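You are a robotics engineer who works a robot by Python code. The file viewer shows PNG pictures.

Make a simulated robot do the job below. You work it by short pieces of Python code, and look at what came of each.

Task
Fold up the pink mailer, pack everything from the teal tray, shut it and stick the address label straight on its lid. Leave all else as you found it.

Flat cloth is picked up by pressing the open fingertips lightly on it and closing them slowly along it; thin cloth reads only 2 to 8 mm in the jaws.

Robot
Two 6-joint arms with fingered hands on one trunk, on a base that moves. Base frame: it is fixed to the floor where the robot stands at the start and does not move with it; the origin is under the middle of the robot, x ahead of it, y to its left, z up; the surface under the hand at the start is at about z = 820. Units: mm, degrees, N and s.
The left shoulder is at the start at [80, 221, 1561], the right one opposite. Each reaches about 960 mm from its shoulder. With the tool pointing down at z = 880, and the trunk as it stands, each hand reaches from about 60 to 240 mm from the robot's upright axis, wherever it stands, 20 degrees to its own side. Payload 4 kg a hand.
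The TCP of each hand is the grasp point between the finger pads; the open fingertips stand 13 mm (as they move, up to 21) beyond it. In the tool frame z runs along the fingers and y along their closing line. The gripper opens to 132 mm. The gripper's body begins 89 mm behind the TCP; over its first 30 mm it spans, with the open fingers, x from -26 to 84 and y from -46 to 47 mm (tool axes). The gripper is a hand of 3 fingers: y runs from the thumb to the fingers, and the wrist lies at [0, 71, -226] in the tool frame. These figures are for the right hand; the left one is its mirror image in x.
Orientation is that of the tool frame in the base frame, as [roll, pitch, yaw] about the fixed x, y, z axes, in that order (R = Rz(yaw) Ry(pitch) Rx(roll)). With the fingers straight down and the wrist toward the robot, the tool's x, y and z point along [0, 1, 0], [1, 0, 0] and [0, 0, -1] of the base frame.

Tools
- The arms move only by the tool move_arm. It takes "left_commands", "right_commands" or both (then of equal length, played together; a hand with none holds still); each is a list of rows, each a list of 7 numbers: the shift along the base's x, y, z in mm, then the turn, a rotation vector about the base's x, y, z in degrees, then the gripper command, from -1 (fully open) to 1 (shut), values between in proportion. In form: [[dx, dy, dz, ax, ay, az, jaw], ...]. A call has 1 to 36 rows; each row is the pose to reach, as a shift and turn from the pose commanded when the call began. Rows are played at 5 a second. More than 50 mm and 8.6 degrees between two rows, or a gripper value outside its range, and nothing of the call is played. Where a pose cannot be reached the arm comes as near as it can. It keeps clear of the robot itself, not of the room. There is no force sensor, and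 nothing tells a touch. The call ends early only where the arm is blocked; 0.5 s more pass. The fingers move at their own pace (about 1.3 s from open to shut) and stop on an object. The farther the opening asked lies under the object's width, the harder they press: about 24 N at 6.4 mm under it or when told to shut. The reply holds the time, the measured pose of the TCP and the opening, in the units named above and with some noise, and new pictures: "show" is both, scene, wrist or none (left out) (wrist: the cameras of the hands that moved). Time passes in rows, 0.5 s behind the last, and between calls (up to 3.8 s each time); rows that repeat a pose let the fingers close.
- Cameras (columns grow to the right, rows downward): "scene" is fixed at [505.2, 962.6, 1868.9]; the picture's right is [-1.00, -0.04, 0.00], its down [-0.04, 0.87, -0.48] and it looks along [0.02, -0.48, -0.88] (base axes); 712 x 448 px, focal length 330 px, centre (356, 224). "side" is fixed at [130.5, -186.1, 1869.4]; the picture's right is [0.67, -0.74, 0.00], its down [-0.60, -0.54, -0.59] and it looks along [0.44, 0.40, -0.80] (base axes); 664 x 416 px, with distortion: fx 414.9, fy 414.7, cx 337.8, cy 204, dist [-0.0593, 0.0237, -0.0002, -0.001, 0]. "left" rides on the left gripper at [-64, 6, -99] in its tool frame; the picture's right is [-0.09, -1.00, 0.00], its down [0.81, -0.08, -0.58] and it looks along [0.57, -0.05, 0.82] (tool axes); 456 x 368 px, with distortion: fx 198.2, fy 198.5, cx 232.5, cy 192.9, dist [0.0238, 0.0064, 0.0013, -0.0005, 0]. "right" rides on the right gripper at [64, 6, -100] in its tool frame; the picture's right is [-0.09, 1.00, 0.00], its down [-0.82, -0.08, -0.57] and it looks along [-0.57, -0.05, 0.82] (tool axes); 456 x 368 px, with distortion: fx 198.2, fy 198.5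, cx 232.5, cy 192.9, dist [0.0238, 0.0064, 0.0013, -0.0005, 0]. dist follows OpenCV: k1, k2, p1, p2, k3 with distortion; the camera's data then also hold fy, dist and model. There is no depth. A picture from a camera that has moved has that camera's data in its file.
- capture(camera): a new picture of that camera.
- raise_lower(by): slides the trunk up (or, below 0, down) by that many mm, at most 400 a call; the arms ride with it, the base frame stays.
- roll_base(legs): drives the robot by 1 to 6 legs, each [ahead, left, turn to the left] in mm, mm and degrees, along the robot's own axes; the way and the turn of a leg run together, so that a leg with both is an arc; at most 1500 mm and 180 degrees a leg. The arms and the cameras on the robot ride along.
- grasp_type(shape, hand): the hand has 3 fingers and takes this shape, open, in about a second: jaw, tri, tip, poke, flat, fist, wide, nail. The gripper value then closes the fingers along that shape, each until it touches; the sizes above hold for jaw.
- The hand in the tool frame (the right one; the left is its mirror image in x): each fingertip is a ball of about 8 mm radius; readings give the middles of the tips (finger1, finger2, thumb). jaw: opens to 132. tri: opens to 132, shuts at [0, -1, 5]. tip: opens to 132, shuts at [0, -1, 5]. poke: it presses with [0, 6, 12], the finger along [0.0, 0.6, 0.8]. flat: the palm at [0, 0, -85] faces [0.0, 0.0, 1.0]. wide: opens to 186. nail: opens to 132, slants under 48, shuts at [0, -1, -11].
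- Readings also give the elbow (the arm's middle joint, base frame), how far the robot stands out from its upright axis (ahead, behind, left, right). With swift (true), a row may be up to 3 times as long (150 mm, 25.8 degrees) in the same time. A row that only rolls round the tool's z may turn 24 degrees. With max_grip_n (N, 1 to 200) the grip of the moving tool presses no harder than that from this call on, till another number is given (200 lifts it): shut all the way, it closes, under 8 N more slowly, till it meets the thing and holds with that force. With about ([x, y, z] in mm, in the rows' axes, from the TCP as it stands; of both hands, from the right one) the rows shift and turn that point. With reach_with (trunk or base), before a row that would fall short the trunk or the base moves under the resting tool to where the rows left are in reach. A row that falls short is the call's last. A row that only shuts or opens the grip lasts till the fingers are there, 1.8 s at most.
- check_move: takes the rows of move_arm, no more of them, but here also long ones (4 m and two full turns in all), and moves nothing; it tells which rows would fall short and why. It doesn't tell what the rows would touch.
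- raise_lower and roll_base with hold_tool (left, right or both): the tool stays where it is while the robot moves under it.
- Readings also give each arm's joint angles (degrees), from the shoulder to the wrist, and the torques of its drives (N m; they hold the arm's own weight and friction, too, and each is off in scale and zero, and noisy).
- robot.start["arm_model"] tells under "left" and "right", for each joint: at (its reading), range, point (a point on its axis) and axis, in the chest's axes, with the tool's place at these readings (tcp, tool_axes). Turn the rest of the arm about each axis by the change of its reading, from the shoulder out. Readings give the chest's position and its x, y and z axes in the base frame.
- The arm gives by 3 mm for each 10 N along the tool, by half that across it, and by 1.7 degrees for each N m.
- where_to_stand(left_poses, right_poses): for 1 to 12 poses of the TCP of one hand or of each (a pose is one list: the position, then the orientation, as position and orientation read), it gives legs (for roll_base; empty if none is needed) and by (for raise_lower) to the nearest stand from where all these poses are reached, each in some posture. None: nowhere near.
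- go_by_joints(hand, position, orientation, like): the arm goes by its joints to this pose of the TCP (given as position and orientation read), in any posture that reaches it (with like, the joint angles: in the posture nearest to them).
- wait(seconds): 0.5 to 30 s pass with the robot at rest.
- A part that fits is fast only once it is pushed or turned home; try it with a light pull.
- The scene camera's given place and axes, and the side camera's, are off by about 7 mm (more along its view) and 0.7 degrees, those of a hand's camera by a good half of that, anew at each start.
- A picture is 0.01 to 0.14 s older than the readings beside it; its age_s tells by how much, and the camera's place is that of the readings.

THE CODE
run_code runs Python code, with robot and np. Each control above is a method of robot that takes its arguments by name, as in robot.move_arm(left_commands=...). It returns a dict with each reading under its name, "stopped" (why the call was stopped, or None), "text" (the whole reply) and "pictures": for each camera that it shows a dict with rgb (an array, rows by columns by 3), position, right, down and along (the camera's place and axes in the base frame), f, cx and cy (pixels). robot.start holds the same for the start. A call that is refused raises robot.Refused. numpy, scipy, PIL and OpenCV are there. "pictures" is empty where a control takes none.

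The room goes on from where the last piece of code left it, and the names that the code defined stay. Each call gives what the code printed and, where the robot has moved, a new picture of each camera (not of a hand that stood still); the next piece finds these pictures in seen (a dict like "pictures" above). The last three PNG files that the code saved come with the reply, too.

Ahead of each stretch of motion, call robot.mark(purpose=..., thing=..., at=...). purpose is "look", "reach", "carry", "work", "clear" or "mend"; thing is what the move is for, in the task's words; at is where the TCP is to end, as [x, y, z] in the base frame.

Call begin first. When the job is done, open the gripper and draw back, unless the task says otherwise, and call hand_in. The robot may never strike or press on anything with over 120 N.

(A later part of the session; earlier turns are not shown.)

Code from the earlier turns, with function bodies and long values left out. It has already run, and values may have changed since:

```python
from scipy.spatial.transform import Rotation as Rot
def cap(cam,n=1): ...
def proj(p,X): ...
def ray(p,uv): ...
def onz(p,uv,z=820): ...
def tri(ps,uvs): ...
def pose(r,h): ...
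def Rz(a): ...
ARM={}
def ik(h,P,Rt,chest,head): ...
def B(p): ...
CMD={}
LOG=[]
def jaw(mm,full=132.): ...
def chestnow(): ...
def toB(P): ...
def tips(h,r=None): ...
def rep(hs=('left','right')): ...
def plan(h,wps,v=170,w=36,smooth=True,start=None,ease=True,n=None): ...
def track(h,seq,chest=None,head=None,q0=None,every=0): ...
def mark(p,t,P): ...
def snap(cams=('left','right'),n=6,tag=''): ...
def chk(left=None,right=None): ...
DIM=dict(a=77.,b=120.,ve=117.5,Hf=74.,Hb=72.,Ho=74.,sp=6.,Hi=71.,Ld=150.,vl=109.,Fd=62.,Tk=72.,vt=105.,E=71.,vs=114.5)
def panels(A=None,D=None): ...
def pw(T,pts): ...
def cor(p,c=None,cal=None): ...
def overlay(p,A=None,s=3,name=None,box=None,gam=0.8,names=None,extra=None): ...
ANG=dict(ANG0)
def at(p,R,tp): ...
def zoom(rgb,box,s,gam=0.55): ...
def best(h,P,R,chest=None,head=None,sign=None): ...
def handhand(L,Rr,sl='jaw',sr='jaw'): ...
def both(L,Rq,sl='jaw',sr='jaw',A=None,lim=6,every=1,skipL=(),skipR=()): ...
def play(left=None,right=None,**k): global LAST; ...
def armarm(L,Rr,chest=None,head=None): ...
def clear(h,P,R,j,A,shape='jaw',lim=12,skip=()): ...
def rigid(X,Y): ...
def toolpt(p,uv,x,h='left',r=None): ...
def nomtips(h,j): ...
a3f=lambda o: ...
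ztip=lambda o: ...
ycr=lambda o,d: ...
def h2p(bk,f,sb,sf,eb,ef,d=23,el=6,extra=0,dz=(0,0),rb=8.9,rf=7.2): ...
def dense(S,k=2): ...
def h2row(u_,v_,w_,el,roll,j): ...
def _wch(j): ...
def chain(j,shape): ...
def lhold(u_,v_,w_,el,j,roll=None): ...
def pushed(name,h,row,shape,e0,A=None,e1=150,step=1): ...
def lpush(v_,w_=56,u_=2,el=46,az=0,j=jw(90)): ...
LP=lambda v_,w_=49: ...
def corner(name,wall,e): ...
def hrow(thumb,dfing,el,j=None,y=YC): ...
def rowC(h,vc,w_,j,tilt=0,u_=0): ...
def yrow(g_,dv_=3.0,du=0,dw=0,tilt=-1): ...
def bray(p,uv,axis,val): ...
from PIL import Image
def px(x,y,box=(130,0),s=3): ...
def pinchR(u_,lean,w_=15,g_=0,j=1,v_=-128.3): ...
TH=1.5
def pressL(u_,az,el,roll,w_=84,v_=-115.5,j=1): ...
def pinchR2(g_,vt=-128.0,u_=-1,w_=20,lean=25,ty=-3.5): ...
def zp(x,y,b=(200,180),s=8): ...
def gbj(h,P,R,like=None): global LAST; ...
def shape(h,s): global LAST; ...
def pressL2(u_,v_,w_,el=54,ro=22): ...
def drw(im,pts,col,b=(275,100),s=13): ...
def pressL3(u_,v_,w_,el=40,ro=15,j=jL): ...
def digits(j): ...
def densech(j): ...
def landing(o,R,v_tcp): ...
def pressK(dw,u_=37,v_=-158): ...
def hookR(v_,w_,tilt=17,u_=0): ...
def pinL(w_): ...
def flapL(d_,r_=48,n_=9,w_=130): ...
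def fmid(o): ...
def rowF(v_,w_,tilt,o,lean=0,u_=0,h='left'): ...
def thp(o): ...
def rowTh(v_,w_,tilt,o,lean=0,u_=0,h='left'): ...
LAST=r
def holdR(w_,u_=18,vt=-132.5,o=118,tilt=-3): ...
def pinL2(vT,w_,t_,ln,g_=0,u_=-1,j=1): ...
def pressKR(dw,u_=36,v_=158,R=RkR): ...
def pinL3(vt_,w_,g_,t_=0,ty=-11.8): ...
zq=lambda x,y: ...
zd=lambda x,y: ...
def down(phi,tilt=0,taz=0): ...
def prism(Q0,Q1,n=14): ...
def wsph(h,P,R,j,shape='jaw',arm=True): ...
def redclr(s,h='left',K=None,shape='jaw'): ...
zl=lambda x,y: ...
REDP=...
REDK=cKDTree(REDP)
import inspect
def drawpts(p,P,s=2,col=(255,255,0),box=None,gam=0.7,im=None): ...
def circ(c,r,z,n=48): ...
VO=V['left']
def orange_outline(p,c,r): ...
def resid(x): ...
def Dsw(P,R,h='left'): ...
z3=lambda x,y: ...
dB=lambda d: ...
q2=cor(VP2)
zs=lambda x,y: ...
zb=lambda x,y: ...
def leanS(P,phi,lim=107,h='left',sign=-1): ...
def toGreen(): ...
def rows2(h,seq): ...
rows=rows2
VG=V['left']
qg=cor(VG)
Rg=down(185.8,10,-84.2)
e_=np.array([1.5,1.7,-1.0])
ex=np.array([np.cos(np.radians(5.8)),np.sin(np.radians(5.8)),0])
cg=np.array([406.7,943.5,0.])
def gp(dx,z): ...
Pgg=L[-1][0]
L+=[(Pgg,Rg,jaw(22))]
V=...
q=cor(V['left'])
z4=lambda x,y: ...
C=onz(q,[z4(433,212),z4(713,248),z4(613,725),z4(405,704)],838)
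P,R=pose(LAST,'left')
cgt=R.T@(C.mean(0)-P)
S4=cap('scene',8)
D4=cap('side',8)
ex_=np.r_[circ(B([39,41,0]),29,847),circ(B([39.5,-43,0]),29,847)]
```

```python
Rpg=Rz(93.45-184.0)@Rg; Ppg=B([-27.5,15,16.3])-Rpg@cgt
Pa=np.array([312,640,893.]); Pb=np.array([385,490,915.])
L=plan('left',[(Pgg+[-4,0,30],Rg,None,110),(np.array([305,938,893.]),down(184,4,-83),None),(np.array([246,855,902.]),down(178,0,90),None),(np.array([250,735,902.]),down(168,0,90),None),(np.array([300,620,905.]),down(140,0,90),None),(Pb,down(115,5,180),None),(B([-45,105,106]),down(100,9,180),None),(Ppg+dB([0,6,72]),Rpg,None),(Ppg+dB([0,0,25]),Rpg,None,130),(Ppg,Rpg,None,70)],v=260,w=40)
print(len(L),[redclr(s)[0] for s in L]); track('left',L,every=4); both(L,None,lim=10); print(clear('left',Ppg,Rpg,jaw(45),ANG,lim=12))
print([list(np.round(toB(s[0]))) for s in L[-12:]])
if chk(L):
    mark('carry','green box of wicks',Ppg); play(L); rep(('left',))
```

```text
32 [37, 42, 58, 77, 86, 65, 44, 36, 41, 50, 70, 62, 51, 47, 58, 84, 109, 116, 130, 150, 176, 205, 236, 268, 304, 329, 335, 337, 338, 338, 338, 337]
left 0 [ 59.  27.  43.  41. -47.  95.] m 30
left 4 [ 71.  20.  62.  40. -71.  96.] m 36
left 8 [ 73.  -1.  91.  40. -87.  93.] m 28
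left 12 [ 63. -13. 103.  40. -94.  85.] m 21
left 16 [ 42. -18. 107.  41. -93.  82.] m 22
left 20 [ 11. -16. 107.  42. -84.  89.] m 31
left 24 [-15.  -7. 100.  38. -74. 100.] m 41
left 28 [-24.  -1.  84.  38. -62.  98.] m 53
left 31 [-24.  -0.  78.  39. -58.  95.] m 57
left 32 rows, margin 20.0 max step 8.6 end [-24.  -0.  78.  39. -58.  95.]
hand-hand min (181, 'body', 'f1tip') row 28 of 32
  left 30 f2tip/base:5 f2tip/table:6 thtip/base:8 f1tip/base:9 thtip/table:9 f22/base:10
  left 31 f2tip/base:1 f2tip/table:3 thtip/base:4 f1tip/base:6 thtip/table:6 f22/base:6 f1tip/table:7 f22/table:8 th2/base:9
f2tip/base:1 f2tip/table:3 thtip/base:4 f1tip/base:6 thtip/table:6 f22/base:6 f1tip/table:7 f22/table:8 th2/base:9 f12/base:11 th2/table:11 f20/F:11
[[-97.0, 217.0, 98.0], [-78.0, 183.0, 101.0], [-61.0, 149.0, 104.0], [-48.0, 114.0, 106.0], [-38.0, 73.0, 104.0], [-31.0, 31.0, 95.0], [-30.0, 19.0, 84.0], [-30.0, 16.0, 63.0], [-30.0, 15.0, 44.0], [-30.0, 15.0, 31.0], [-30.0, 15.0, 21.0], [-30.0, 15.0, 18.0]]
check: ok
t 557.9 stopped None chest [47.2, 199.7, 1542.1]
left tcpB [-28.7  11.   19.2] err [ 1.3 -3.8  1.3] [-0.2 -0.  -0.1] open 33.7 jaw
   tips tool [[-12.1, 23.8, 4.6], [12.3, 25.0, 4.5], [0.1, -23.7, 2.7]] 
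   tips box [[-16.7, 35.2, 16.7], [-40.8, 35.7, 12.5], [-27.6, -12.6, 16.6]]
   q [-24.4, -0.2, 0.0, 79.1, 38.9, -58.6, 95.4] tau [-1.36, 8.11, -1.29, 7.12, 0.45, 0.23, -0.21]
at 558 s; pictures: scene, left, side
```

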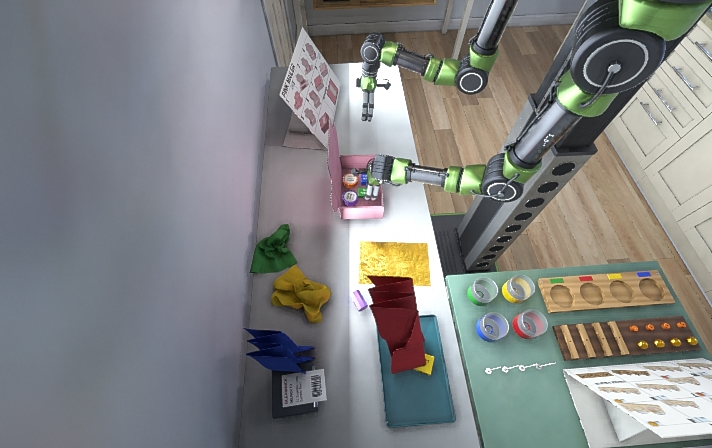

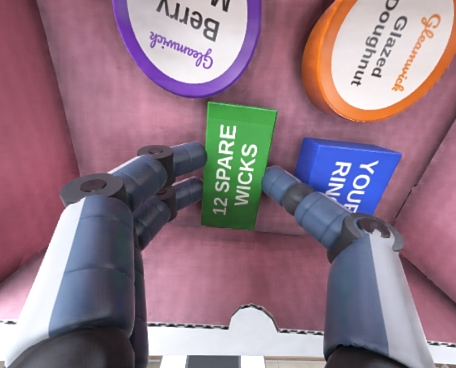

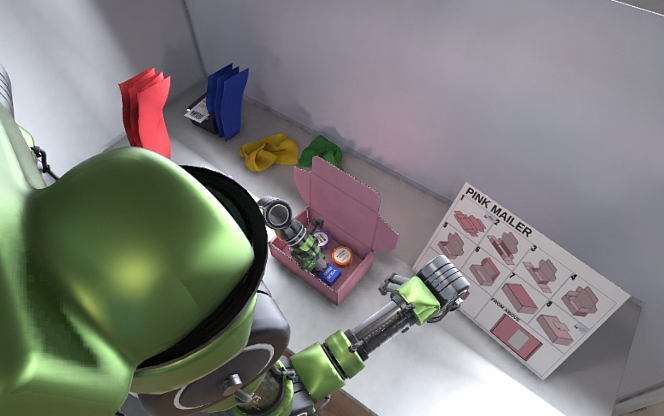

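```python
qo=cor(VO); print(qo['position'])
def ony(p,uv,y):
    d=ray(p,uv); t=(y-p['position'][1])/d[:,1]; return p['position']+d*t[:,None]
for y in (775,810,845): print(y,np.round(ony(qo,[z3(903,487),z3(885,640),z3(868,760),z3(865,900),z3(863,1100)],y)).tolist())
print('P1 edge',np.round(ony(qo,[z3(890,600),z3(868,720),z3(826,880),z3(762,1100)],772)).tolist())
for z in (830,860,900,950,1000,1050,1100,1150,1200):
    m=np.abs(REDP[:,2]-z)<6; print(z,np.round(REDP[m][:,:2].min(0)),np.round(REDP[m][:,:2].max(0)))
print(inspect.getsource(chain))
for r in LOG:
    for h in ('left','right'):
        if r[h+'_shape']=='nail': ex_=(h,r[h+'_opening'],r[h+'_fingertips'])
print(ex_)
```

```text
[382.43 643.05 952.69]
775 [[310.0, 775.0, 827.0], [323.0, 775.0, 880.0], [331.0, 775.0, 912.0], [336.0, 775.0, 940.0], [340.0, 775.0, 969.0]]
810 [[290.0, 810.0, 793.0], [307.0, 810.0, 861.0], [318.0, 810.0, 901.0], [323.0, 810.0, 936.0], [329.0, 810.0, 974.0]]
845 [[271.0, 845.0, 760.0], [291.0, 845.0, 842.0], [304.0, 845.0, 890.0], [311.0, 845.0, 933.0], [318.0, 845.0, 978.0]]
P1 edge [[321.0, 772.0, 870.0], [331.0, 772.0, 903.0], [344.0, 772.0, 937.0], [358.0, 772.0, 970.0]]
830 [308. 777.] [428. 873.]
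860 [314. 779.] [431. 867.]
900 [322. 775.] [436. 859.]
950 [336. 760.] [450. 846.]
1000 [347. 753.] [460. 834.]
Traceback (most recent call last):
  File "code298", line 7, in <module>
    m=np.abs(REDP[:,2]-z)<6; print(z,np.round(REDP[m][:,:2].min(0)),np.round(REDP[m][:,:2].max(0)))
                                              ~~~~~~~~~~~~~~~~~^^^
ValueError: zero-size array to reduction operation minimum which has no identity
at 558 s; pictures: none, as the robot has not moved
```

```python
def seg(a,b,n=60): return np.linspace(np.array(a,float),np.array(b,float),n)
edge=lambda pts: np.vstack([seg(a,b) for a,b in zip(pts,pts[1:])])
E1=edge([(309,776,825),(321,772,870),(331,772,903),(344,770,937),(358,765,970)])
E2=edge([(314,808.6,825),(316,808,860),(318,808,901),(323,806,936),(329,802,974),(345,795,1040)])
E3=edge([(311,845,825),(312.3,845,844),(318,838,900),(326,830,950),(335,822,1000)])
REDK2=type(REDK)(np.vstack([REDP,E1,E2,E3]))
ya=np.array([288.3,823.5,0]); yb=np.array([303,872,0.]); yl=np.array([np.cos(np.radians(-16.5)),np.sin(np.radians(-16.5)),0])
def ypose(phi,lean,tx,s=15,zf2=834.8):
    R=down(phi,lean,phi+90); R=Rot.from_rotvec(R[:,0]*np.radians(tx)).as_matrix()@R
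    c=(ya+yb)/2+yl*s; tp=np.array([[-12,33,5],[12,33,5],[0,-33,4.]])@R.T
    mid=(tp[:2].mean(0)+tp[2])/2; P=c-mid; P[2]=zf2-tp[:,2].min(); return P,R,tp+P
for phi in (73.5,78):
  for lean in (30,34,38):
    for tx in (0,-5,5):
        P,R,tp=ypose(phi,lean,tx); S_=ik('left',P,R,*chestnow())
        nm,X,rr=wsph('left',P,R,jaw(60),arm=False); d=REDK2.query(X)[0]-rr
        print(phi,lean,tx,'D',Dsw(P,R),'tips z',np.round(tp[:,2],1),{k:round(min(dd for n,dd in zip(nm,d) if n.startswith(k))) for k in ('cam','th','f1','body')},[np.round(q[[0,1,3,4,5,6]]) for m,q in S_[:1]])
```

```text
73.5 30 0 D 732 tips z [846.8 834.8 841.7] {'cam': 7, 'th': 8, 'f1': 22, 'body': 48} []
73.5 30 -5 D 716 tips z [846.8 834.8 836.7] {'cam': 2, 'th': 6, 'f1': 23, 'body': 47} [array([ 72.,  33.,  26.,  22., -99., -18.])]
73.5 30 5 D 749 tips z [846.8 834.8 846.6] {'cam': 14, 'th': 10, 'f1': 21, 'body': 49} []
73.5 34 0 D 738 tips z [848.2 834.8 842.3] {'cam': 15, 'th': 8, 'f1': 23, 'body': 54} []
73.5 34 -5 D 722 tips z [848.2 834.8 837.6] {'cam': 11, 'th': 6, 'f1': 24, 'body': 53} []
73.5 34 5 D 754 tips z [848.2 834.8 847.1] {'cam': 20, 'th': 10, 'f1': 22, 'body': 55} []
73.5 38 0 D 745 tips z [849.6 834.8 843. ] {'cam': 23, 'th': 8, 'f1': 23, 'body': 60} []
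73.5 38 -5 D 730 tips z [849.6 834.8 838.4] {'cam': 19, 'th': 6, 'f1': 24, 'body': 59} []
73.5 38 5 D 761 tips z [849.6 834.8 847.5] {'cam': 27, 'th': 11, 'f1': 22, 'body': 61} []
78 30 0 D 725 tips z [846.8 834.8 841.7] {'cam': 8, 'th': 6, 'f1': 24, 'body': 48} []
78 30 -5 D 709 tips z [846.8 834.8 836.7] {'cam': 2, 'th': 4, 'f1': 25, 'body': 46} [array([  72.,   29.,   33.,   25., -100.,  -14.])]
78 30 5 D 742 tips z [846.8 834.8 846.6] {'cam': 15, 'th': 7, 'f1': 24, 'body': 48} []
78 34 0 D 731 tips z [848.2 834.8 842.3] {'cam': 15, 'th': 6, 'f1': 25, 'body': 54} []
78 34 -5 D 715 tips z [848.2 834.8 837.6] {'cam': 10, 'th': 4, 'f1': 26, 'body': 53} [array([ 74.,  32.,  27.,  27., -99., -18.])]
78 34 5 D 748 tips z [848.2 834.8 847.1] {'cam': 21, 'th': 8, 'f1': 24, 'body': 55} []
78 38 0 D 737 tips z [849.6 834.8 843. ] {'cam': 23, 'th': 6, 'f1': 25, 'body': 59} []
78 38 -5 D 722 tips z [849.6 834.8 838.4] {'cam': 19, 'th': 3, 'f1': 26, 'body': 59} []
78 38 5 D 754 tips z [849.6 834.8 847.5] {'cam': 27, 'th': 8, 'f1': 24, 'body': 61} []
at 558 s; pictures: none, as the robot has not moved
```

```python
def lidA(beta,thf=None,tht=None,Bk=None):
    A=dict(ANG); 
    if Bk is not None: A['Bk']=Bk
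    A['lid']=180-beta-A['Bk']
    if thf is not None: A['dL']=A['dR']=thf
    if tht is not None: A['tuck']=tht
    return A
U1=DIM['a']+DIM['Hb']; U2=U1+DIM['Ld']
def flapframe(A,side,s,d):
    T=panels(A)['dL' if side>0 else 'dR'][0]; p=pw(T,[(U1+s,side*(DIM['vl']+d),-0.75)])[0]+[0,0,TH]
    return p,T[:3,0],side*T[:3,1],-T[:3,2]      # point, along crease, toward tip, outer normal
def flappose(A,side,s=114,d=41,psi=35,gam=0,outer=True):
    p,sd,a,n=flapframe(A,side,s,d); h=sd*np.cos(np.radians(psi))+a*np.sin(np.radians(psi))
    h2=h*np.cos(np.radians(gam))+n*np.sin(np.radians(gam)); y=(n*np.cos(np.radians(gam))-h*np.sin(np.radians(gam)))*(1 if outer else -1); z=-h2
    return at(p,np.c_[np.cross(y,z),y,z],(0,-0.5,4.5))
c0,hd0=chestnow()
for dz in (0,-60):
  for outer,psi,g0,g1 in ((True,35,-15,0),(True,45,-15,0),(True,35,-25,10),(False,35,0,25),(False,45,0,25)):
    print('dz',dz,'outer',outer,psi,g0,g1)
    for h,side in (('left',1),('right',-1)):
        out=[]
        for be,thf,gm in ((95,0,g0),(92,45,(g0+g1)/2),(85,97,g1),(60,97,g1),(37,97,g1)):
            P,R=flappose(lidA(be,thf,Bk=88),side,psi=psi,gam=gm,outer=outer); S_=ik(h,P,R,c0+[0,0,dz],hd0)
            q=[q for m,q in S_ if q[5]<0]
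            out.append(str(np.round(q[0][[0,1,3,4,5,6]]).astype(int).tolist()) if q else 'far')
        print('  ',h,' '.join(out))
```

```text
dz 0 outer True 35 -15 0
   left [5, 24, 70, 34, -127, -1] [4, 4, 98, 48, -107, 41] [-14, -14, 112, 35, -54, 84] [-20, -26, 102, 81, -20, 23] [-24, -20, 71, 159, -43, -68]
   right [9, 21, 75, 35, -128, 0] [8, 2, 101, 48, -107, 42] [-11, -16, 114, 33, -53, 86] [-19, -28, 103, 83, -16, 22] [-25, -22, 72, 167, -42, -74]
dz 0 outer True 45 -15 0
   left [9, 25, 64, 41, -126, -6] [8, 1, 97, 54, -102, 32] [-16, -18, 111, 38, -41, 74] [-22, -25, 94, 125, -19, -27] [-25, -14, 57, 165, -58, -81]
   right [13, 22, 69, 42, -127, -4] [12, -2, 100, 54, -102, 33] [-14, -20, 112, 36, -39, 77] [-22, -27, 95, 136, -17, -36] [-26, -15, 58, 171, -57, -85]
dz 0 outer True 35 -25 10
   left [6, 17, 81, 36, -120, 1] [4, 4, 98, 48, -107, 41] [-6, -14, 110, 52, -60, 70] [-8, -25, 99, 88, -41, 13] [-9, -19, 69, 130, -56, -48]
   right [10, 14, 85, 36, -121, 2] [8, 2, 101, 48, -107, 42] [-3, -16, 112, 51, -59, 70] [-6, -27, 101, 90, -38, 12] [-8, -21, 71, 134, -54, -51]
dz 0 outer False 35 0 25
   left [6, 11, 89, 34, -67, -178] [-2, -3, 106, 2, -62, -127] [-21, -12, 112, -32, -71, -56] [-30, -25, 102, -67, -48, -9] [-38, -19, 71, -110, -60, 47]
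   right [10, 8, 92, 34, -67, -177] [2, -5, 109, 2, -62, -126] [-19, -15, 114, -33, -72, -54] [-30, -26, 103, -68, -51, -6] [-39, -20, 72, -106, -64, 45]
dz 0 outer False 45 0 25
   left [10, 11, 84, 46, -66, 179] [2, -6, 106, 13, -52, -131] [-24, -16, 110, -41, -61, -45] [-33, -24, 94, -86, -50, 12] [-38, -12, 56, -120, -72, 60]
   right [14, 8, 88, 45, -66, 180] [6, -9, 108, 12, -51, -130] [-22, -19, 112, -43, -63, -42] [-33, -25, 95, -85, -54, 13] [-39, -13, 57, -115, -75, 58]
dz -60 outer True 35 -15 0
   left [5, 25, 79, 39, -135, 7] [4, 6, 106, 51, -113, 49] [-14, -13, 121, 31, -63, 91] [-20, -28, 113, 58, -23, 47] [-24, -26, 88, 154, -33, -62]
   right [9, 22, 84, 41, -136, 8] [8, 3, 109, 51, -113, 50] [-11, -15, 123, 30, -62, 93] [-19, -31, 115, 56, -20, 51] [-25, -28, 89, 164, -32, -70]
dz -60 outer True 45 -15 0
   left [9, 25, 74, 47, -133, 3] [8, 2, 106, 56, -108, 41] [-16, -18, 120, 32, -49, 82] [-22, -29, 107, 97, -16, 2] [-25, -22, 77, 163, -46, -76]
   right [13, 22, 79, 48, -134, 5] [12, -1, 109, 56, -108, 41] [-14, -20, 122, 30, -48, 85] [-22, -31, 108, 104, -12, -4] [-26, -23, 78, 170, -46, -82]
dz -60 outer True 35 -25 10
   left [6, 18, 89, 40, -128, 8] [4, 6, 106, 51, -113, 49] [-6, -13, 119, 48, -67, 78] [-8, -28, 111, 78, -42, 27] [-9, -25, 86, 124, -49, -38]
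   right [10, 16, 93, 40, -129, 9] [8, 3, 109, 51, -113, 50] [-3, -16, 122, 47, -66, 79] [-6, -30, 113, 78, -39, 26] [-8, -28, 88, 127, -47, -41]
dz -60 outer False 35 0 25
   left [6, 12, 97, 32, -75, -172] [-2, -1, 114, 2, -72, -127] [-21, -11, 121, -30, -80, -61] [-30, -27, 113, -60, -52, -20] [-38, -25, 88, -104, -57, 35]
   right [10, 10, 101, 32, -75, -172] [2, -3, 117, 2, -72, -126] [-19, -13, 123, -31, -81, -59] [-30, -29, 115, -62, -55, -17] [-39, -26, 89, -101, -62, 34]
dz -60 outer False 45 0 25
   left [10, 12, 93, 43, -73, -174] [2, -5, 115, 11, -62, -129] [-24, -16, 120, -38, -69, -52] [-33, -27, 107, -78, -51, 0] [-38, -20, 76, -115, -66, 48]
   right [14, 9, 97, 43, -73, -173] [6, -8, 117, 11, -61, -128] [-22, -18, 122, -40, -70, -49] [-33, -29, 108, -78, -55, 2] [-39, -21, 77, -112, -71, 47]
at 558 s; pictures: none, as the robot has not moved
```

```python
def flappath(side,psi=32,g1=10,lead=12,bend=37,s=114,d=41):
    out=[]
    for be,thf,gm,ld in ((95,0,0,lead),(95,12,0,0),(94,30,2,0),(92,50,5,0),(89,72,8,0),(84,90,g1,0),(76,97,g1,0),(64,97,g1,0),(50,97,g1,0),(bend,97,g1,0)):
        A=lidA(be,thf,Bk=86.7+(95-be)/58*3.3); P,R=flappose(A,side,s,d,psi=psi,gam=gm,outer=False)
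        if ld:
            tp=P+R@[0,-0.5,4.5]; R=Rz(side*ld)@R; P=tp-R@[0,-0.5,4.5]
        out.append((P,R,1.0,A))
    return out
FL,FR=flappath(1),flappath(-1)
for a_,b_ in zip(FL,FR):
    print(armarm(a_,b_),handhand(a_[:3],b_[:3]),'|',clear('left',*a_[:3],a_[3],lim=10,skip=('dL',)))
up=np.array([0,0,50.])
# long rows: roll the left hand the short way in joint terms, high above the table
Pm=B([-80,150,330])
pre=[(B([-28,15,130])+up,Rpg,0.5)]+[(Pm,leanS(Pm,phi,100),0.5) for phi in (60,20,-20,-60,-100,-140)]
Ls=pre+[(p+up,R,j) for p,R,j,A in FL]
Rs=[CMD['right']+(0.5,)]*(len(pre)-1)+[(B([0,-230,260]),FR[0][1],0.5)]+[(p+up,R,j) for p,R,j,A in FR]
track('left',Ls,every=1); track('right',Rs,every=2)
print(robot.check_move(left_commands=rows('left',Ls),right_commands=rows('right',Rs))['text'])
```

```text
422 (260, 'f2tip', 'f2tip') | 
417 (259, 'f2tip', 'f2tip') | 
399 (248, 'f2tip', 'f2tip') | 
355 (228, 'f21', 'f21') | 
250 (153, 'wrist', 'wrist') | 
159 (63, 'wrist', 'wrist') | 
119 (22, 'wrist', 'wrist') | 
119 (22, 'wrist', 'wrist') | 
119 (22, 'wrist', 'wrist') | 
119 (22, 'wrist', 'wrist') | 
left 0 [-23.  -2. 107.  33. -81. 111.] m 34
left 1 [   4.  -21.  143.   45. -105.   54.] m 4
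left 2 [  -5.  -15.  144.   22. -123.   26.] m -8
left 3 [ -17.  -14.  144.  -10. -126.  -11.] m -11
left 4 [ -28.  -18.  144.  -37. -113.  -44.] m 2
left 5 [ -32.  -18.  143.  -50. -100.  -81.] m 4
left 6 [ -25.   -7.  140.  -36. -100. -136.] m 7
left 7 [   3.    8.  101.   21.  -69. -160.] m 12
left 8 [   3.    7.  103.   20.  -70. -160.] m 12
left 9 [  -2.    2.  111.    3.  -68. -139.] m 33
left 10 [  -9.   -3.  116.  -15.  -71. -114.] m 31
left 11 [-19.  -6. 118. -32. -80. -85.] m 29
left 12 [-27.  -8. 117. -43. -88. -61.] m 27
left 13 [-34. -12. 116. -50. -88. -44.] m 27
left 14 [-40. -19. 112. -60. -80. -24.] m 35
left 15 [-46. -22. 102. -74. -77.   1.] m 38
left 16 [-51. -20.  86. -86. -80.  25.] m 35
left 17 rows, margin -10.9 max step 56.9 end [-51. -20.  86. -86. -80.  25.]
right 0 [  20.   -3.  103.    3.  -94. -108.] m 21
right 2 [  20.   -3.  103.    3.  -94. -108.] m 21
right 4 [  20.   -3.  103.    3.  -94. -108.] m 21
right 6 [  22.   -4.  119.   29.  -80. -170.] m 2
right 8 [   7.    5.  107.   19.  -71. -159.] m 13
right 10 [  -6.   -6.  119.  -16.  -71. -112.] m 28
right 12 [-25. -10. 119. -44. -90. -59.] m 25
right 14 [-39. -20. 113. -60. -83. -22.] m 32
right 16 [-51. -20.  87. -84. -85.  25.] m 30
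right 17 rows, margin 1.9 max step 61.7 end [-51. -20.  87. -84. -85.  25.]
left hand would fall short: row 3, 4, 5, 6, 7 (row 3: joint 3, 5 at its end (1 is at the shoulder); short by 3.0 mm and 16.0 degrees; another posture of the arm reaches the last pose; with reach_with the robot looks for a place from which the rows are in reach)
left fingertips at the last pose, as now bent (base frame): [[479.0, 310.0, 973.0], [480.0, 311.0, 997.0], [480.0, 359.0, 979.0]]
right fingertips at the last pose, as now bent (base frame): [[490.0, 140.0, 972.0], [492.0, 138.0, 995.0], [494.0, 111.0, 980.0]]
at 558 s; pictures: scene, side
```

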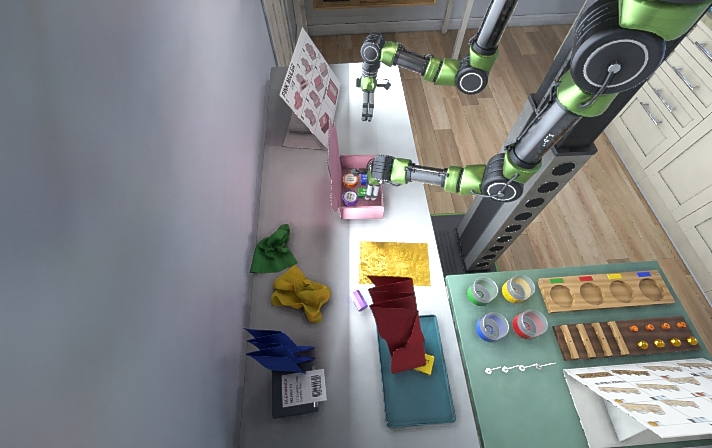

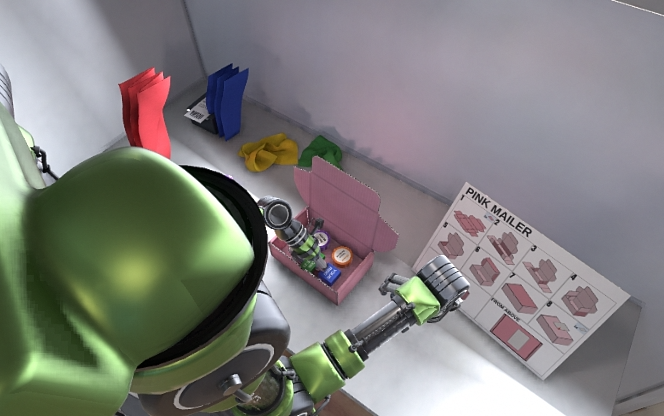

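```python
Py,Ry_,tpy=ypose(73.5,34,-1.5,s=14); print(Py,tpy)
L=[(Ppg,Rpg,jaw(43))]
Pw=np.array([385,545,950.])
L+=plan('left',[(Ppg+dB([-1,3,30]),Rpg,None,110),(Ppg+dB([-8,8,80]),down(93,12,180),None),(B([-55,120,122]),down(88,18,180),jaw(56)),(Pw,down(80,26,175),jaw(62))],v=260,start=L[-1])
track('left',L); both(L,None,lim=8)
if chk(L):
    mark('reach','yellow pack',Py)
    if play(L):
        z0=LAST['chest position'][2]; LAST=robot.raise_lower(by=-50); LOG.append(LAST); dz=LAST['chest position'][2]-z0; print(dz)
        for h in CMD: CMD[h]=(CMD[h][0]+[0,0,-50],CMD[h][1])
        rep()
```

```text
[306.63 844.38 844.94] [[327.79 872.65 848.22]
 [308.71 878.3  834.8 ]
 [299.9  812.07 840.91]]
left 13 rows, margin 4.4 max step 9.2 end [  39.  -16.  109.   42. -111.   35.]
hand-hand min (179, 'th1', 'f1tip') row 3 of 13
  left 0 f2tip/base:1 f2tip/table:3 thtip/base:4 f1tip/base:6 thtip/table:6 f22/base:6 f1tip/table:7 f22/table:8
  left 1 f2tip/base:6 f2tip/table:7
check: ok
-50.200000000000045
t 563.7 stopped None chest [46.7, 200.4, 1491.7]
left tcpB [-120.2  319.6   75.7] err [ 0.8 -0.  -2.3] [-0. -0.  0.] open 61.0 jaw
   tips tool [[-12.6, 39.1, 5.4], [12.2, 37.9, 4.7], [-0.7, -38.5, 4.2]] 
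   tips box [[-98.1, 354.6, 77.8], [-120.4, 358.9, 67.6], [-126.4, 281.7, 70.8]]
   q [39.3, -16.3, 0.0, 109.5, 42.2, -110.2, 34.6] tau [-1.34, 2.67, -1.41, 6.59, 0.55, 0.05, -0.25]
right tcpB [ -22.5 -235.8  105.3] err [ 2.5 -0.8  0.3] [-0.1 -0.  -0.2] open 9.4 jaw
   tips tool [[11.7, 12.7, 5.2], [-12.6, 13.2, 5.5], [0.6, -15.0, 4.2]] 
   tips box [[-35.0, -223.1, 108.4], [-10.9, -222.0, 111.4], [-21.4, -244.2, 92.2]]
   q [20.2, -3.0, 0.0, 103.7, 3.6, -94.8, -108.8] tau [-0.48, 10.09, -0.02, 7.23, 0.13, 0.03, 0.06]
at 564 s; pictures: scene, right, left, side
```

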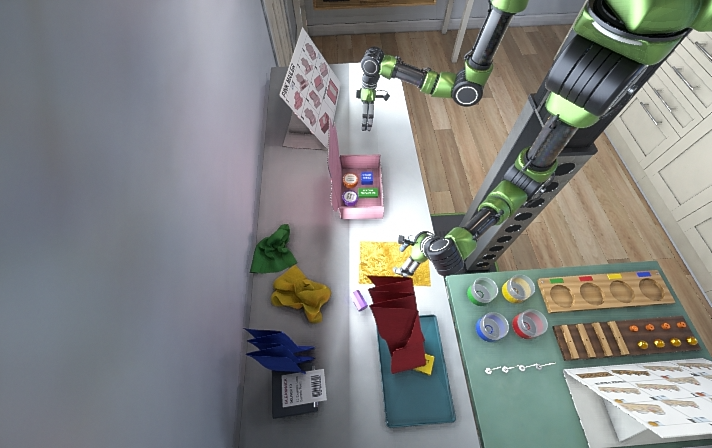

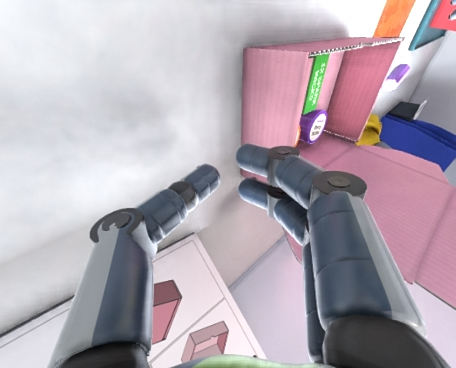

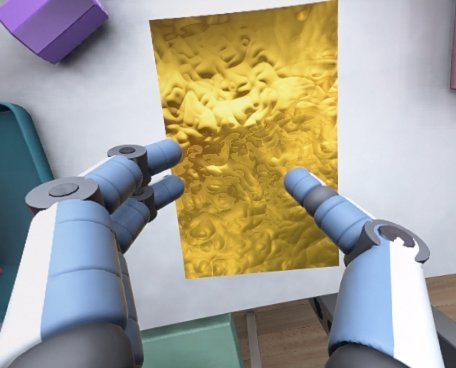

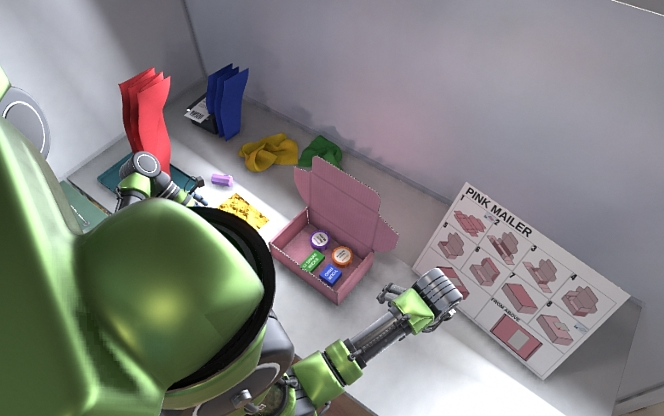

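```python
def leanTo(P,R0_,lim=107,h='left',sign=-1):
    c,hd=chestnow(); S_=c+Rz(hd)@ARM[h]['sh']; taz=np.arctan2(S_[1]-P[1],S_[0]-P[0]); ax=np.array([-np.sin(taz),np.cos(taz),0])
    for t in range(0,45):
        R=Rot.from_rotvec(ax*np.radians(t)).as_matrix()@R0_; m,q=best(h,P,R,sign=sign)
        if abs(q[5])<=lim: return R
    return R
Pyh=Py-yl*32+[0,0,30]
W=[]
for P,phi,ln in ((np.array([300,660,895.]),78,22),(np.array([258,750,893.]),76,26),(np.array([256,825,888.]),74,32)):
    W.append((P,leanTo(P,down(phi,ln,phi+90),108),None))
W.append((Pyh,Ry_,jaw(63),120))
L=plan('left',W,v=240)
print([redclr(s,K=REDK2) for s in L]); track('left',L,every=2); print(redclr((Py,Ry_,jaw(62)),K=REDK2),Dsw(Py,Ry_))
for s in L[::2]:
    nm,X,rr=wsph('left',*s); m=X[:,0]-rr<200; print(round((X[m,2]-rr[m]).min()),end=' ')
if chk(L+[(Py,Ry_,jaw(62))]) and min(redclr(s,K=REDK2)[0] for s in L)>14:
    play(L); rep(('left',)); V=snap(('left',),6); VY=V['left']
    Image.fromarray(drawpts(VY,np.vstack([seg(ya+[0,0,844.5],yb+[0,0,844.5],15),seg(ya+[0,0,844.5],ya+yl*40+[0,0,844.5],12),seg(yb+[0,0,844.5],yb+yl*40+[0,0,844.5],12),E1[::6],E2[::6],E3[::6]]),3,(0,255,0))).save('a.png')
```

```text
[(102, 'wrist'), (120, 'f21'), (102, 'f11'), (82, 'f2tip'), (61, 'f2tip'), (46, 'f1tip'), (47, 'f1tip'), (35, 'f1tip'), (37, 'f1tip'), (40, 'f1tip'), (42, 'f1tip'), (44, 'f1tip'), (44, 'f1tip'), (43, 'f1tip'), (42, 'thtip')]
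left 0 [  42.  -17.  110.   41. -110.   30.] m 5
left 2 [  57.  -20.  112.   34. -109.    9.] m 6
left 4 [  71.  -18.  109.   29. -108.  -11.] m 7
left 6 [  79.  -11.  103.   25. -108.  -22.] m 7
left 8 [  81.    2.   88.   24. -108.  -29.] m 7
left 10 [  80.   11.   77.   23. -115.  -25.] m 0
left 12 [  78.   20.   63.   23. -120.  -20.] m -5
left 14 [  76.   27.   50.   23. -121.  -17.] m -6
left 15 rows, margin -6.4 max step 10.9 end [  76.   27.   50.   23. -121.  -17.]
(9, 'thtip') 699
1065 1008 943 910 893 900 926 941 check: left hand would fall short: row 12, 13, 14, 15, 16 (row 12: joint 5 at its end (1 is at the shoulder); short by 4.0 mm and 4.0 degrees; another posture of the arm reaches the last pose; with reach_with the robot looks for a place from which the rows are in reach)
left fingertips at the last pose, as now bent (base frame): [[330.0, 878.0, 845.0], [311.0, 883.0, 832.0], [299.0, 806.0, 838.0]]
at 564 s; pictures: scene, side
```

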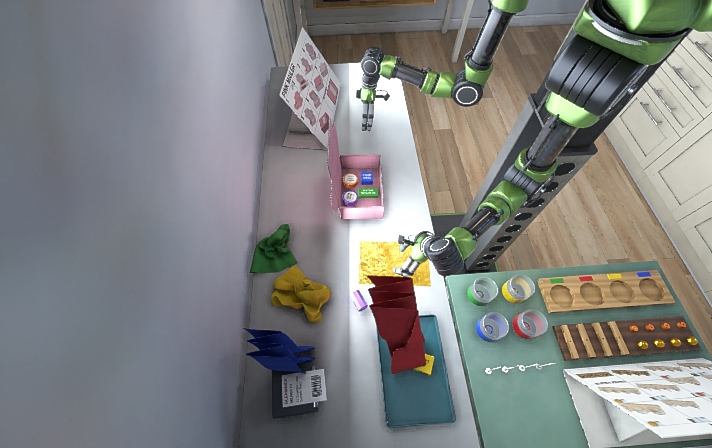

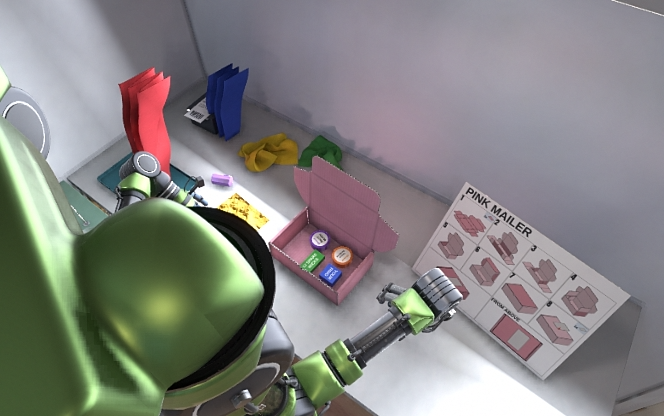

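```python
S5=cap('scene',8); S5['cam']='scene'; D5=cap('side',8); D5['cam']='side'
Image.fromarray(zoom(S5['rgb'],(430,260,560,400),8,0.9)).save('a.png')
qs=cor(S5)
for z in (822,860,900): print(z,np.round(onz(qs,[(482,290),(467,290),(492,325),(476,325),(447,275),(465,380)],z)).tolist())
for phi in (73.5,77):
  for tx in (-4,-5.5,-7):
    P,R,tp=ypose(phi,34,tx,s=14); nm,X,rr=wsph('left',P,R,jaw(60),arm=False); d=REDK2.query(X)[0]-rr
    print(phi,tx,np.round(tp,1).tolist(),{k:round(min(dd for n,dd in zip(nm,d) if n.startswith(k))) for k in ('cam','th')},np.round(best('left',P,R,sign=-1)[1]))
```

```text
822 [[111.0, 607.0, 822.0], [160.0, 609.0, 822.0], [95.0, 719.0, 822.0], [145.0, 721.0, 822.0], [221.0, 560.0, 822.0], [197.0, 879.0, 822.0]]
860 [[125.0, 620.0, 860.0], [172.0, 622.0, 860.0], [110.0, 727.0, 860.0], [158.0, 730.0, 860.0], [231.0, 575.0, 860.0], [208.0, 882.0, 860.0]]
900 [[140.0, 633.0, 900.0], [185.0, 636.0, 900.0], [126.0, 737.0, 900.0], [172.0, 739.0, 900.0], [242.0, 590.0, 900.0], [220.0, 885.0, 900.0]]
73.5 -4 [[327.0, 872.8, 848.2], [307.9, 878.5, 834.8], [300.7, 811.9, 838.5]] {'cam': 12, 'th': 8} [  73.   26.    0.   46.   25. -113.  -15.]
73.5 -5.5 [[326.5, 872.9, 848.2], [307.4, 878.6, 834.8], [301.2, 811.8, 837.1]] {'cam': 11, 'th': 7} [  73.   25.    0.   48.   26. -113.  -15.]
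73.5 -7 [[326.0, 873.0, 848.2], [307.0, 878.6, 834.8], [301.6, 811.8, 835.7]] {'cam': 11, 'th': 6} [  73.   24.    0.   51.   26. -112.  -14.]
77 -4 [[325.2, 873.9, 848.2], [305.8, 878.3, 834.8], [302.6, 811.4, 838.5]] {'cam': 12, 'th': 5} [  74.   25.    0.   49.   28. -113.  -12.]
77 -5.5 [[324.7, 873.9, 848.2], [305.3, 878.4, 834.8], [303.1, 811.4, 837.1]] {'cam': 11, 'th': 5} [  74.   23.    0.   51.   28. -112.  -12.]
77 -7 [[324.2, 874.0, 848.2], [304.8, 878.4, 834.8], [303.6, 811.4, 835.7]] {'cam': 10, 'th': 4} [  74.   22.    0.   53.   29. -112.  -11.]
at 564 s; pictures: a.png
```

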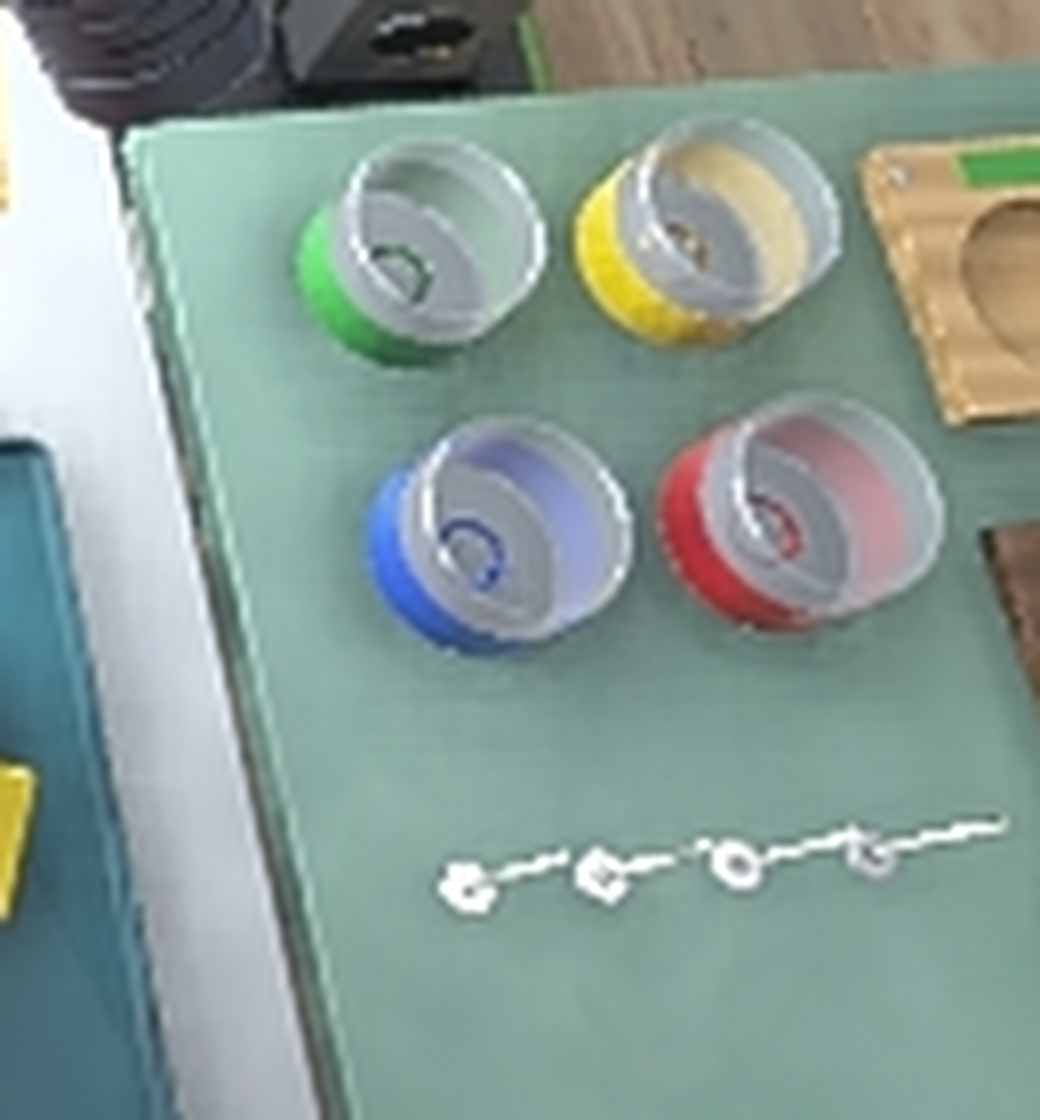

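```python
z8=lambda x,y: zp(x,y,(430,260),8)
Xb,er=tri([qs,cor(VO)],[np.array(z8(466,888)),np.array(z3(1242,637))]); print(Xb,er)
RODS=[]
for b_,t_ in ((z8(466,888),z8(570,855)),(z8(600,875),z8(712,842)),(z8(735,862),z8(860,830)),(z8(870,852),z8(1005,822))):
    b3=onz(qs,[b_],Xb[2])[0]; zs_=np.arange(830,1050,2.); e=[np.linalg.norm(proj(qs,[b3[0],b3[1],z])[0]-t_) for z in zs_]; zt=zs_[np.argmin(e)]; print(np.round(b3),zt,round(min(e),1)); RODS.append(seg(b3,[b3[0],b3[1],zt+5],30))
CUPS=np.vstack([circ(c,42,z) for c in (onz(qs,[z8(395,275)],Xb[2])[0],onz(qs,[z8(470,555)],Xb[2])[0]) for z in (Xb[2]+40,Xb[2]+75)])
SIDEK=type(REDK)(np.vstack(RODS+[CUPS]))
Py,Ry_,tpy=ypose(73.5,34,-6,s=14)
W=[]
for P,phi,ln in ((np.array([300,660,895.]),78,22),(np.array([262,750,893.]),76,26),(np.array([262,825,886.]),74,31)):
    W.append((P,leanTo(P,down(phi,ln,phi+90),108),None))
Pyh=Py-yl*27+[0,0,28]; Ryh=leanTo(Pyh,Ry_,112)
W.append((Pyh,Ryh,jaw(63),120))
L=plan('left',W,v=240)
L2=plan('left',[(Py-yl*9+[0,0,8],leanTo(Py-yl*9+[0,0,8],Ry_,113),None),(Py,Ry_,None)],v=60,start=L[-1])
print([redclr(s,K=REDK2)[0] for s in L+L2],[redclr(s,K=SIDEK)[0] for s in L+L2]); track('left',L+L2,every=2); ok=chk(L+L2)
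```

```text
[128.44 851.31 822.76] [array([-0.3,  0.3]), array([1.1, 0. ])]
[128. 851. 823.] 924.0 0.4
[ 78. 844. 823.] 920.0 0.4
[ 28. 837. 823.] 920.0 0.2
[-22. 831. 823.] 918.0 0.2
[103, 118, 99, 76, 55, 42, 33, 29, 35, 40, 33, 30, 24, 17, 11, 7] [165, 134, 103, 75, 58, 54, 47, 44, 52, 46, 46, 47, 50, 54, 60, 64]
left 0 [  42.  -17.  110.   40. -110.   30.] m 5
left 2 [  58.  -20.  112.   33. -109.    7.] m 6
left 4 [  72.  -17.  108.   28. -108.  -13.] m 7
left 6 [  79.   -8.  100.   25. -108.  -23.] m 7
left 8 [  80.    6.   83.   24. -109.  -26.] m 6
left 10 [  78.   14.   70.   26. -112.  -21.] m 3
left 12 [  76.   17.   63.   26. -113.  -19.] m 2
left 14 [  74.   23.   53.   26. -113.  -16.] m 2
left 15 [  73.   24.   49.   26. -113.  -15.] m 2
left 16 rows, margin 2.2 max step 11.8 end [  73.   24.   49.   26. -113.  -15.]
check: ok
at 564 s; pictures: scene, side
```

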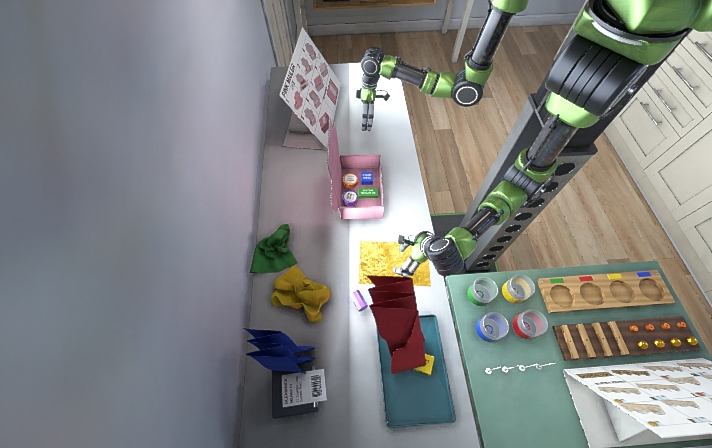

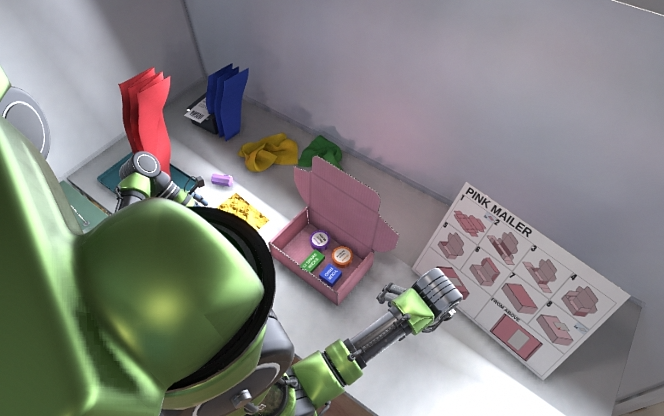

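```python
mark('reach','yellow pack',Py); play(L); rep(('left',)); V=snap(('left',),6); VY=V['left']
Image.fromarray(drawpts(VY,np.vstack([seg(ya+[0,0,844.5],yb+[0,0,844.5],15),seg(ya+[0,0,844.5],ya+yl*40+[0,0,844.5],12),seg(yb+[0,0,844.5],yb+yl*40+[0,0,844.5],12),E1[::6],E2[::6],E3[::6]]),3,(0,255,0))).save('a.png')
print(VY['position'])
```

```text
t 567.2 stopped None chest [47.1, 202.3, 1491.3]
left tcpB [-205.1  630.8   44.7] err [ 1.6 -1.3 -4.1] [0.2 0.1 0.1] open 62.2 jaw
   tips tool [[-12.6, 39.1, 5.4], [11.9, 38.2, 5.0], [-0.2, -40.2, 3.2]] 
   tips box [[-182.4, 661.7, 60.4], [-200.5, 670.8, 46.6], [-213.4, 594.4, 29.4]]
   q [78.3, 13.8, 0.0, 69.8, 26.0, -111.5, -21.9] tau [-1.8, 12.25, -1.51, 6.95, 0.61, -0.29, -0.2]
[267.  820.6 980.1]
at 567 s; pictures: scene, left, side, a.png
```

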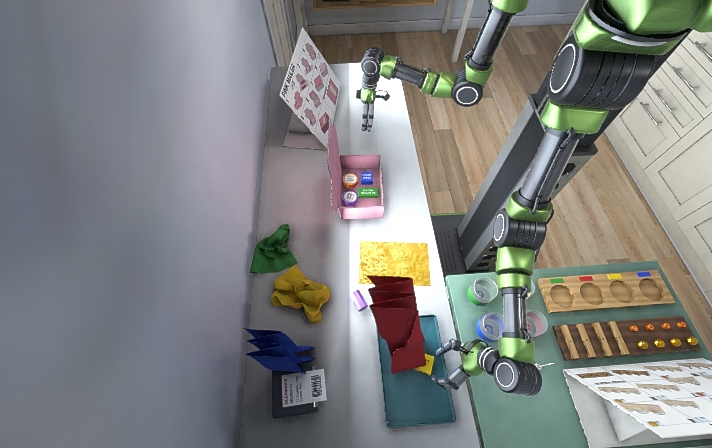

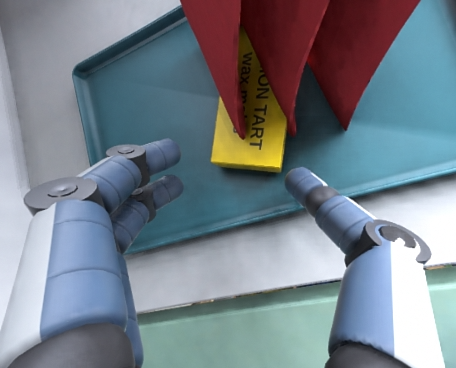

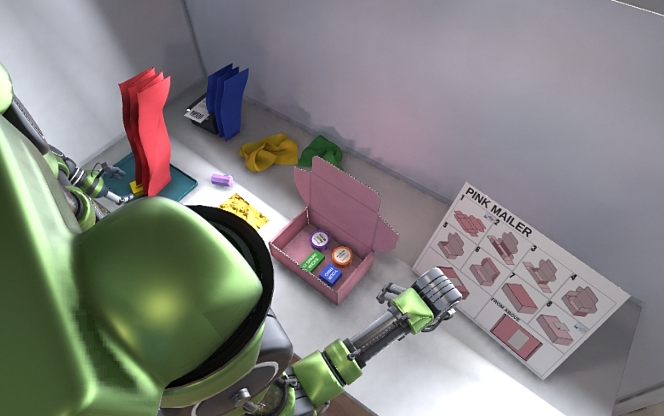

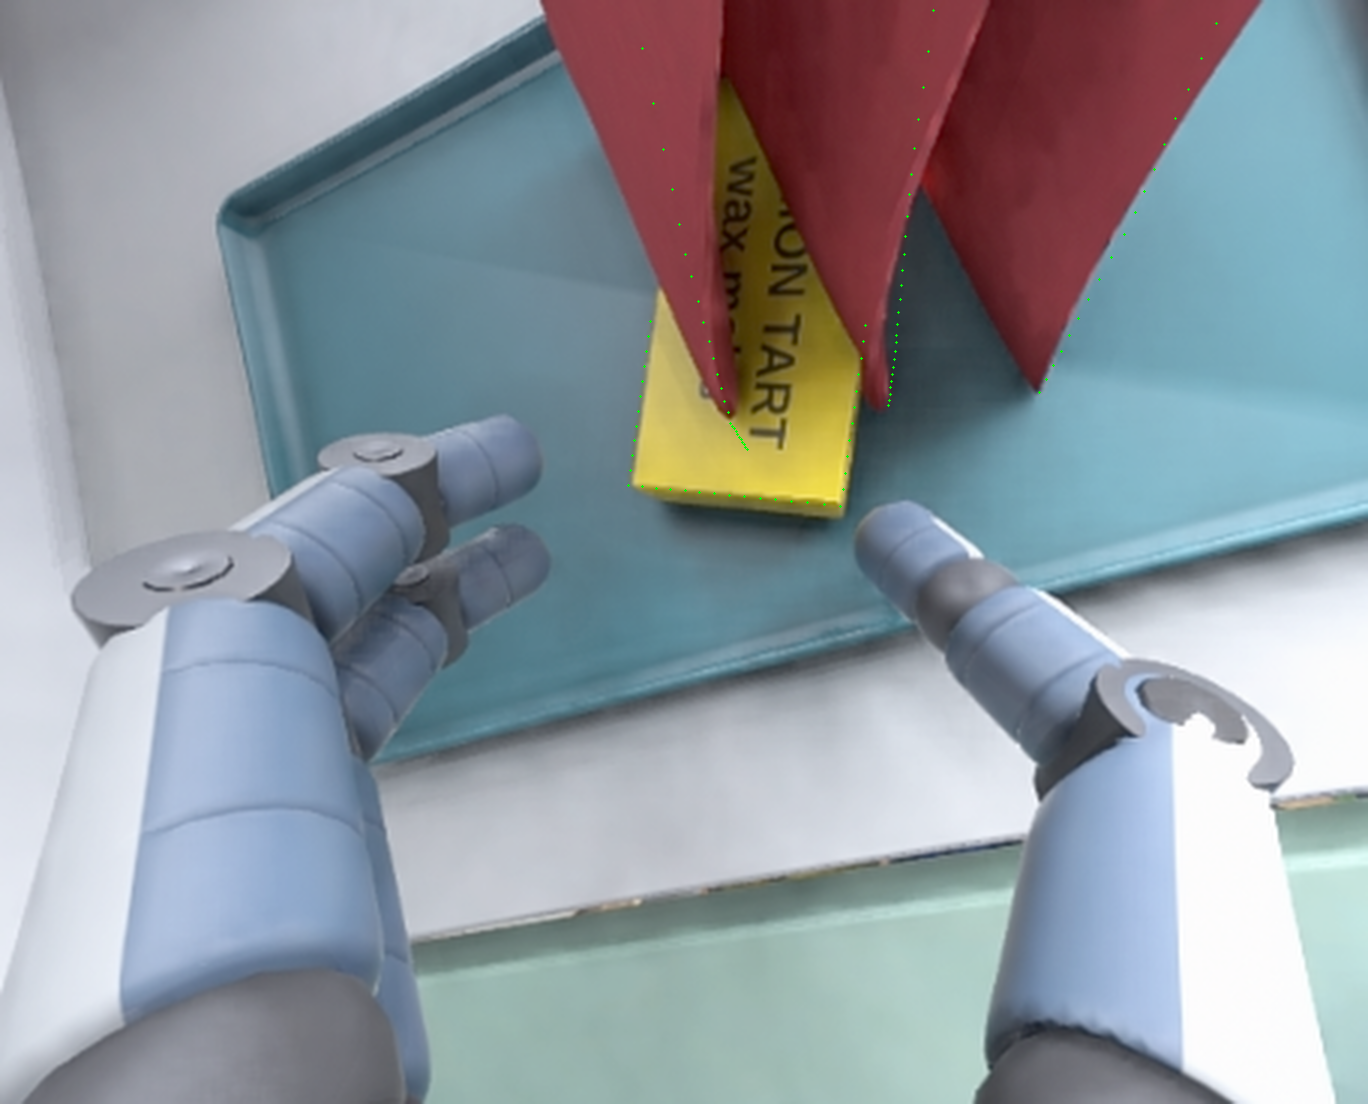

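```python
qy=cor(VY)
X=onz(qy,[z3(634,486),z3(842,502),z3(742,157),z3(706,399),z3(768,448),z3(727,78)],844.5); print(X,(X-ya)@yl)
e_=np.array([1.5,-1.0,-3.3]); Pyc=Py-e_
L2=plan('left',[(Pyc-yl*9+[0,0,8],leanTo(Pyc-yl*9+[0,0,8],Ry_,113),None),(Pyc,Ry_,None)],v=50)
L2+=[(Pyc,Ry_,jaw(36))]
track('left',L2)
if chk(L2):
    play(L2,max_grip_n=16); rep(('left',)); print(tips('left'))
    V=snap(('left',),4); VY2=V['left']; Image.fromarray(zoom(VY2['rgb'],(100,0,380,250),4,0.7)).save('a.png')
```

```text
[[302.43 870.59 844.5 ]
 [289.01 823.05 844.5 ]
 [373.27 832.87 844.5 ]
 [319.16 849.8  844.5 ]
 [304.44 837.2  844.5 ]
 [392.94 833.54 844.5 ]] [ 0.17  0.81 78.81 22.12 11.58 97.48]
left 6 rows, margin 1.3 max step 6.4 end [  74.   24.   51.   26. -114.  -14.]
check: ok
t 569.7 stopped None chest [47.3, 202.5, 1491.3]
left tcpB [-180.1  624.1   19.6] err [ 2.7  0.1 -4.5] [0.2 0.1 0.2] open 45.7 jaw
   tips tool [[-12.3, 31.3, 5.3], [12.1, 31.8, 4.7], [0.0, -30.3, 2.9]] 
   tips box [[-158.7, 650.0, 24.9], [-178.0, 657.5, 11.8], [-187.0, 594.9, 14.5]]
   q [74.0, 23.6, 0.0, 50.8, 25.9, -113.3, -14.9] tau [-1.28, 14.87, -1.23, 6.1, 0.45, -0.42, -0.19]
[[327.46 872.52 846.87]
 [307.78 878.76 833.84]
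 [302.57 815.74 836.48]]
at 570 s; pictures: scene, left, side, a.png
```

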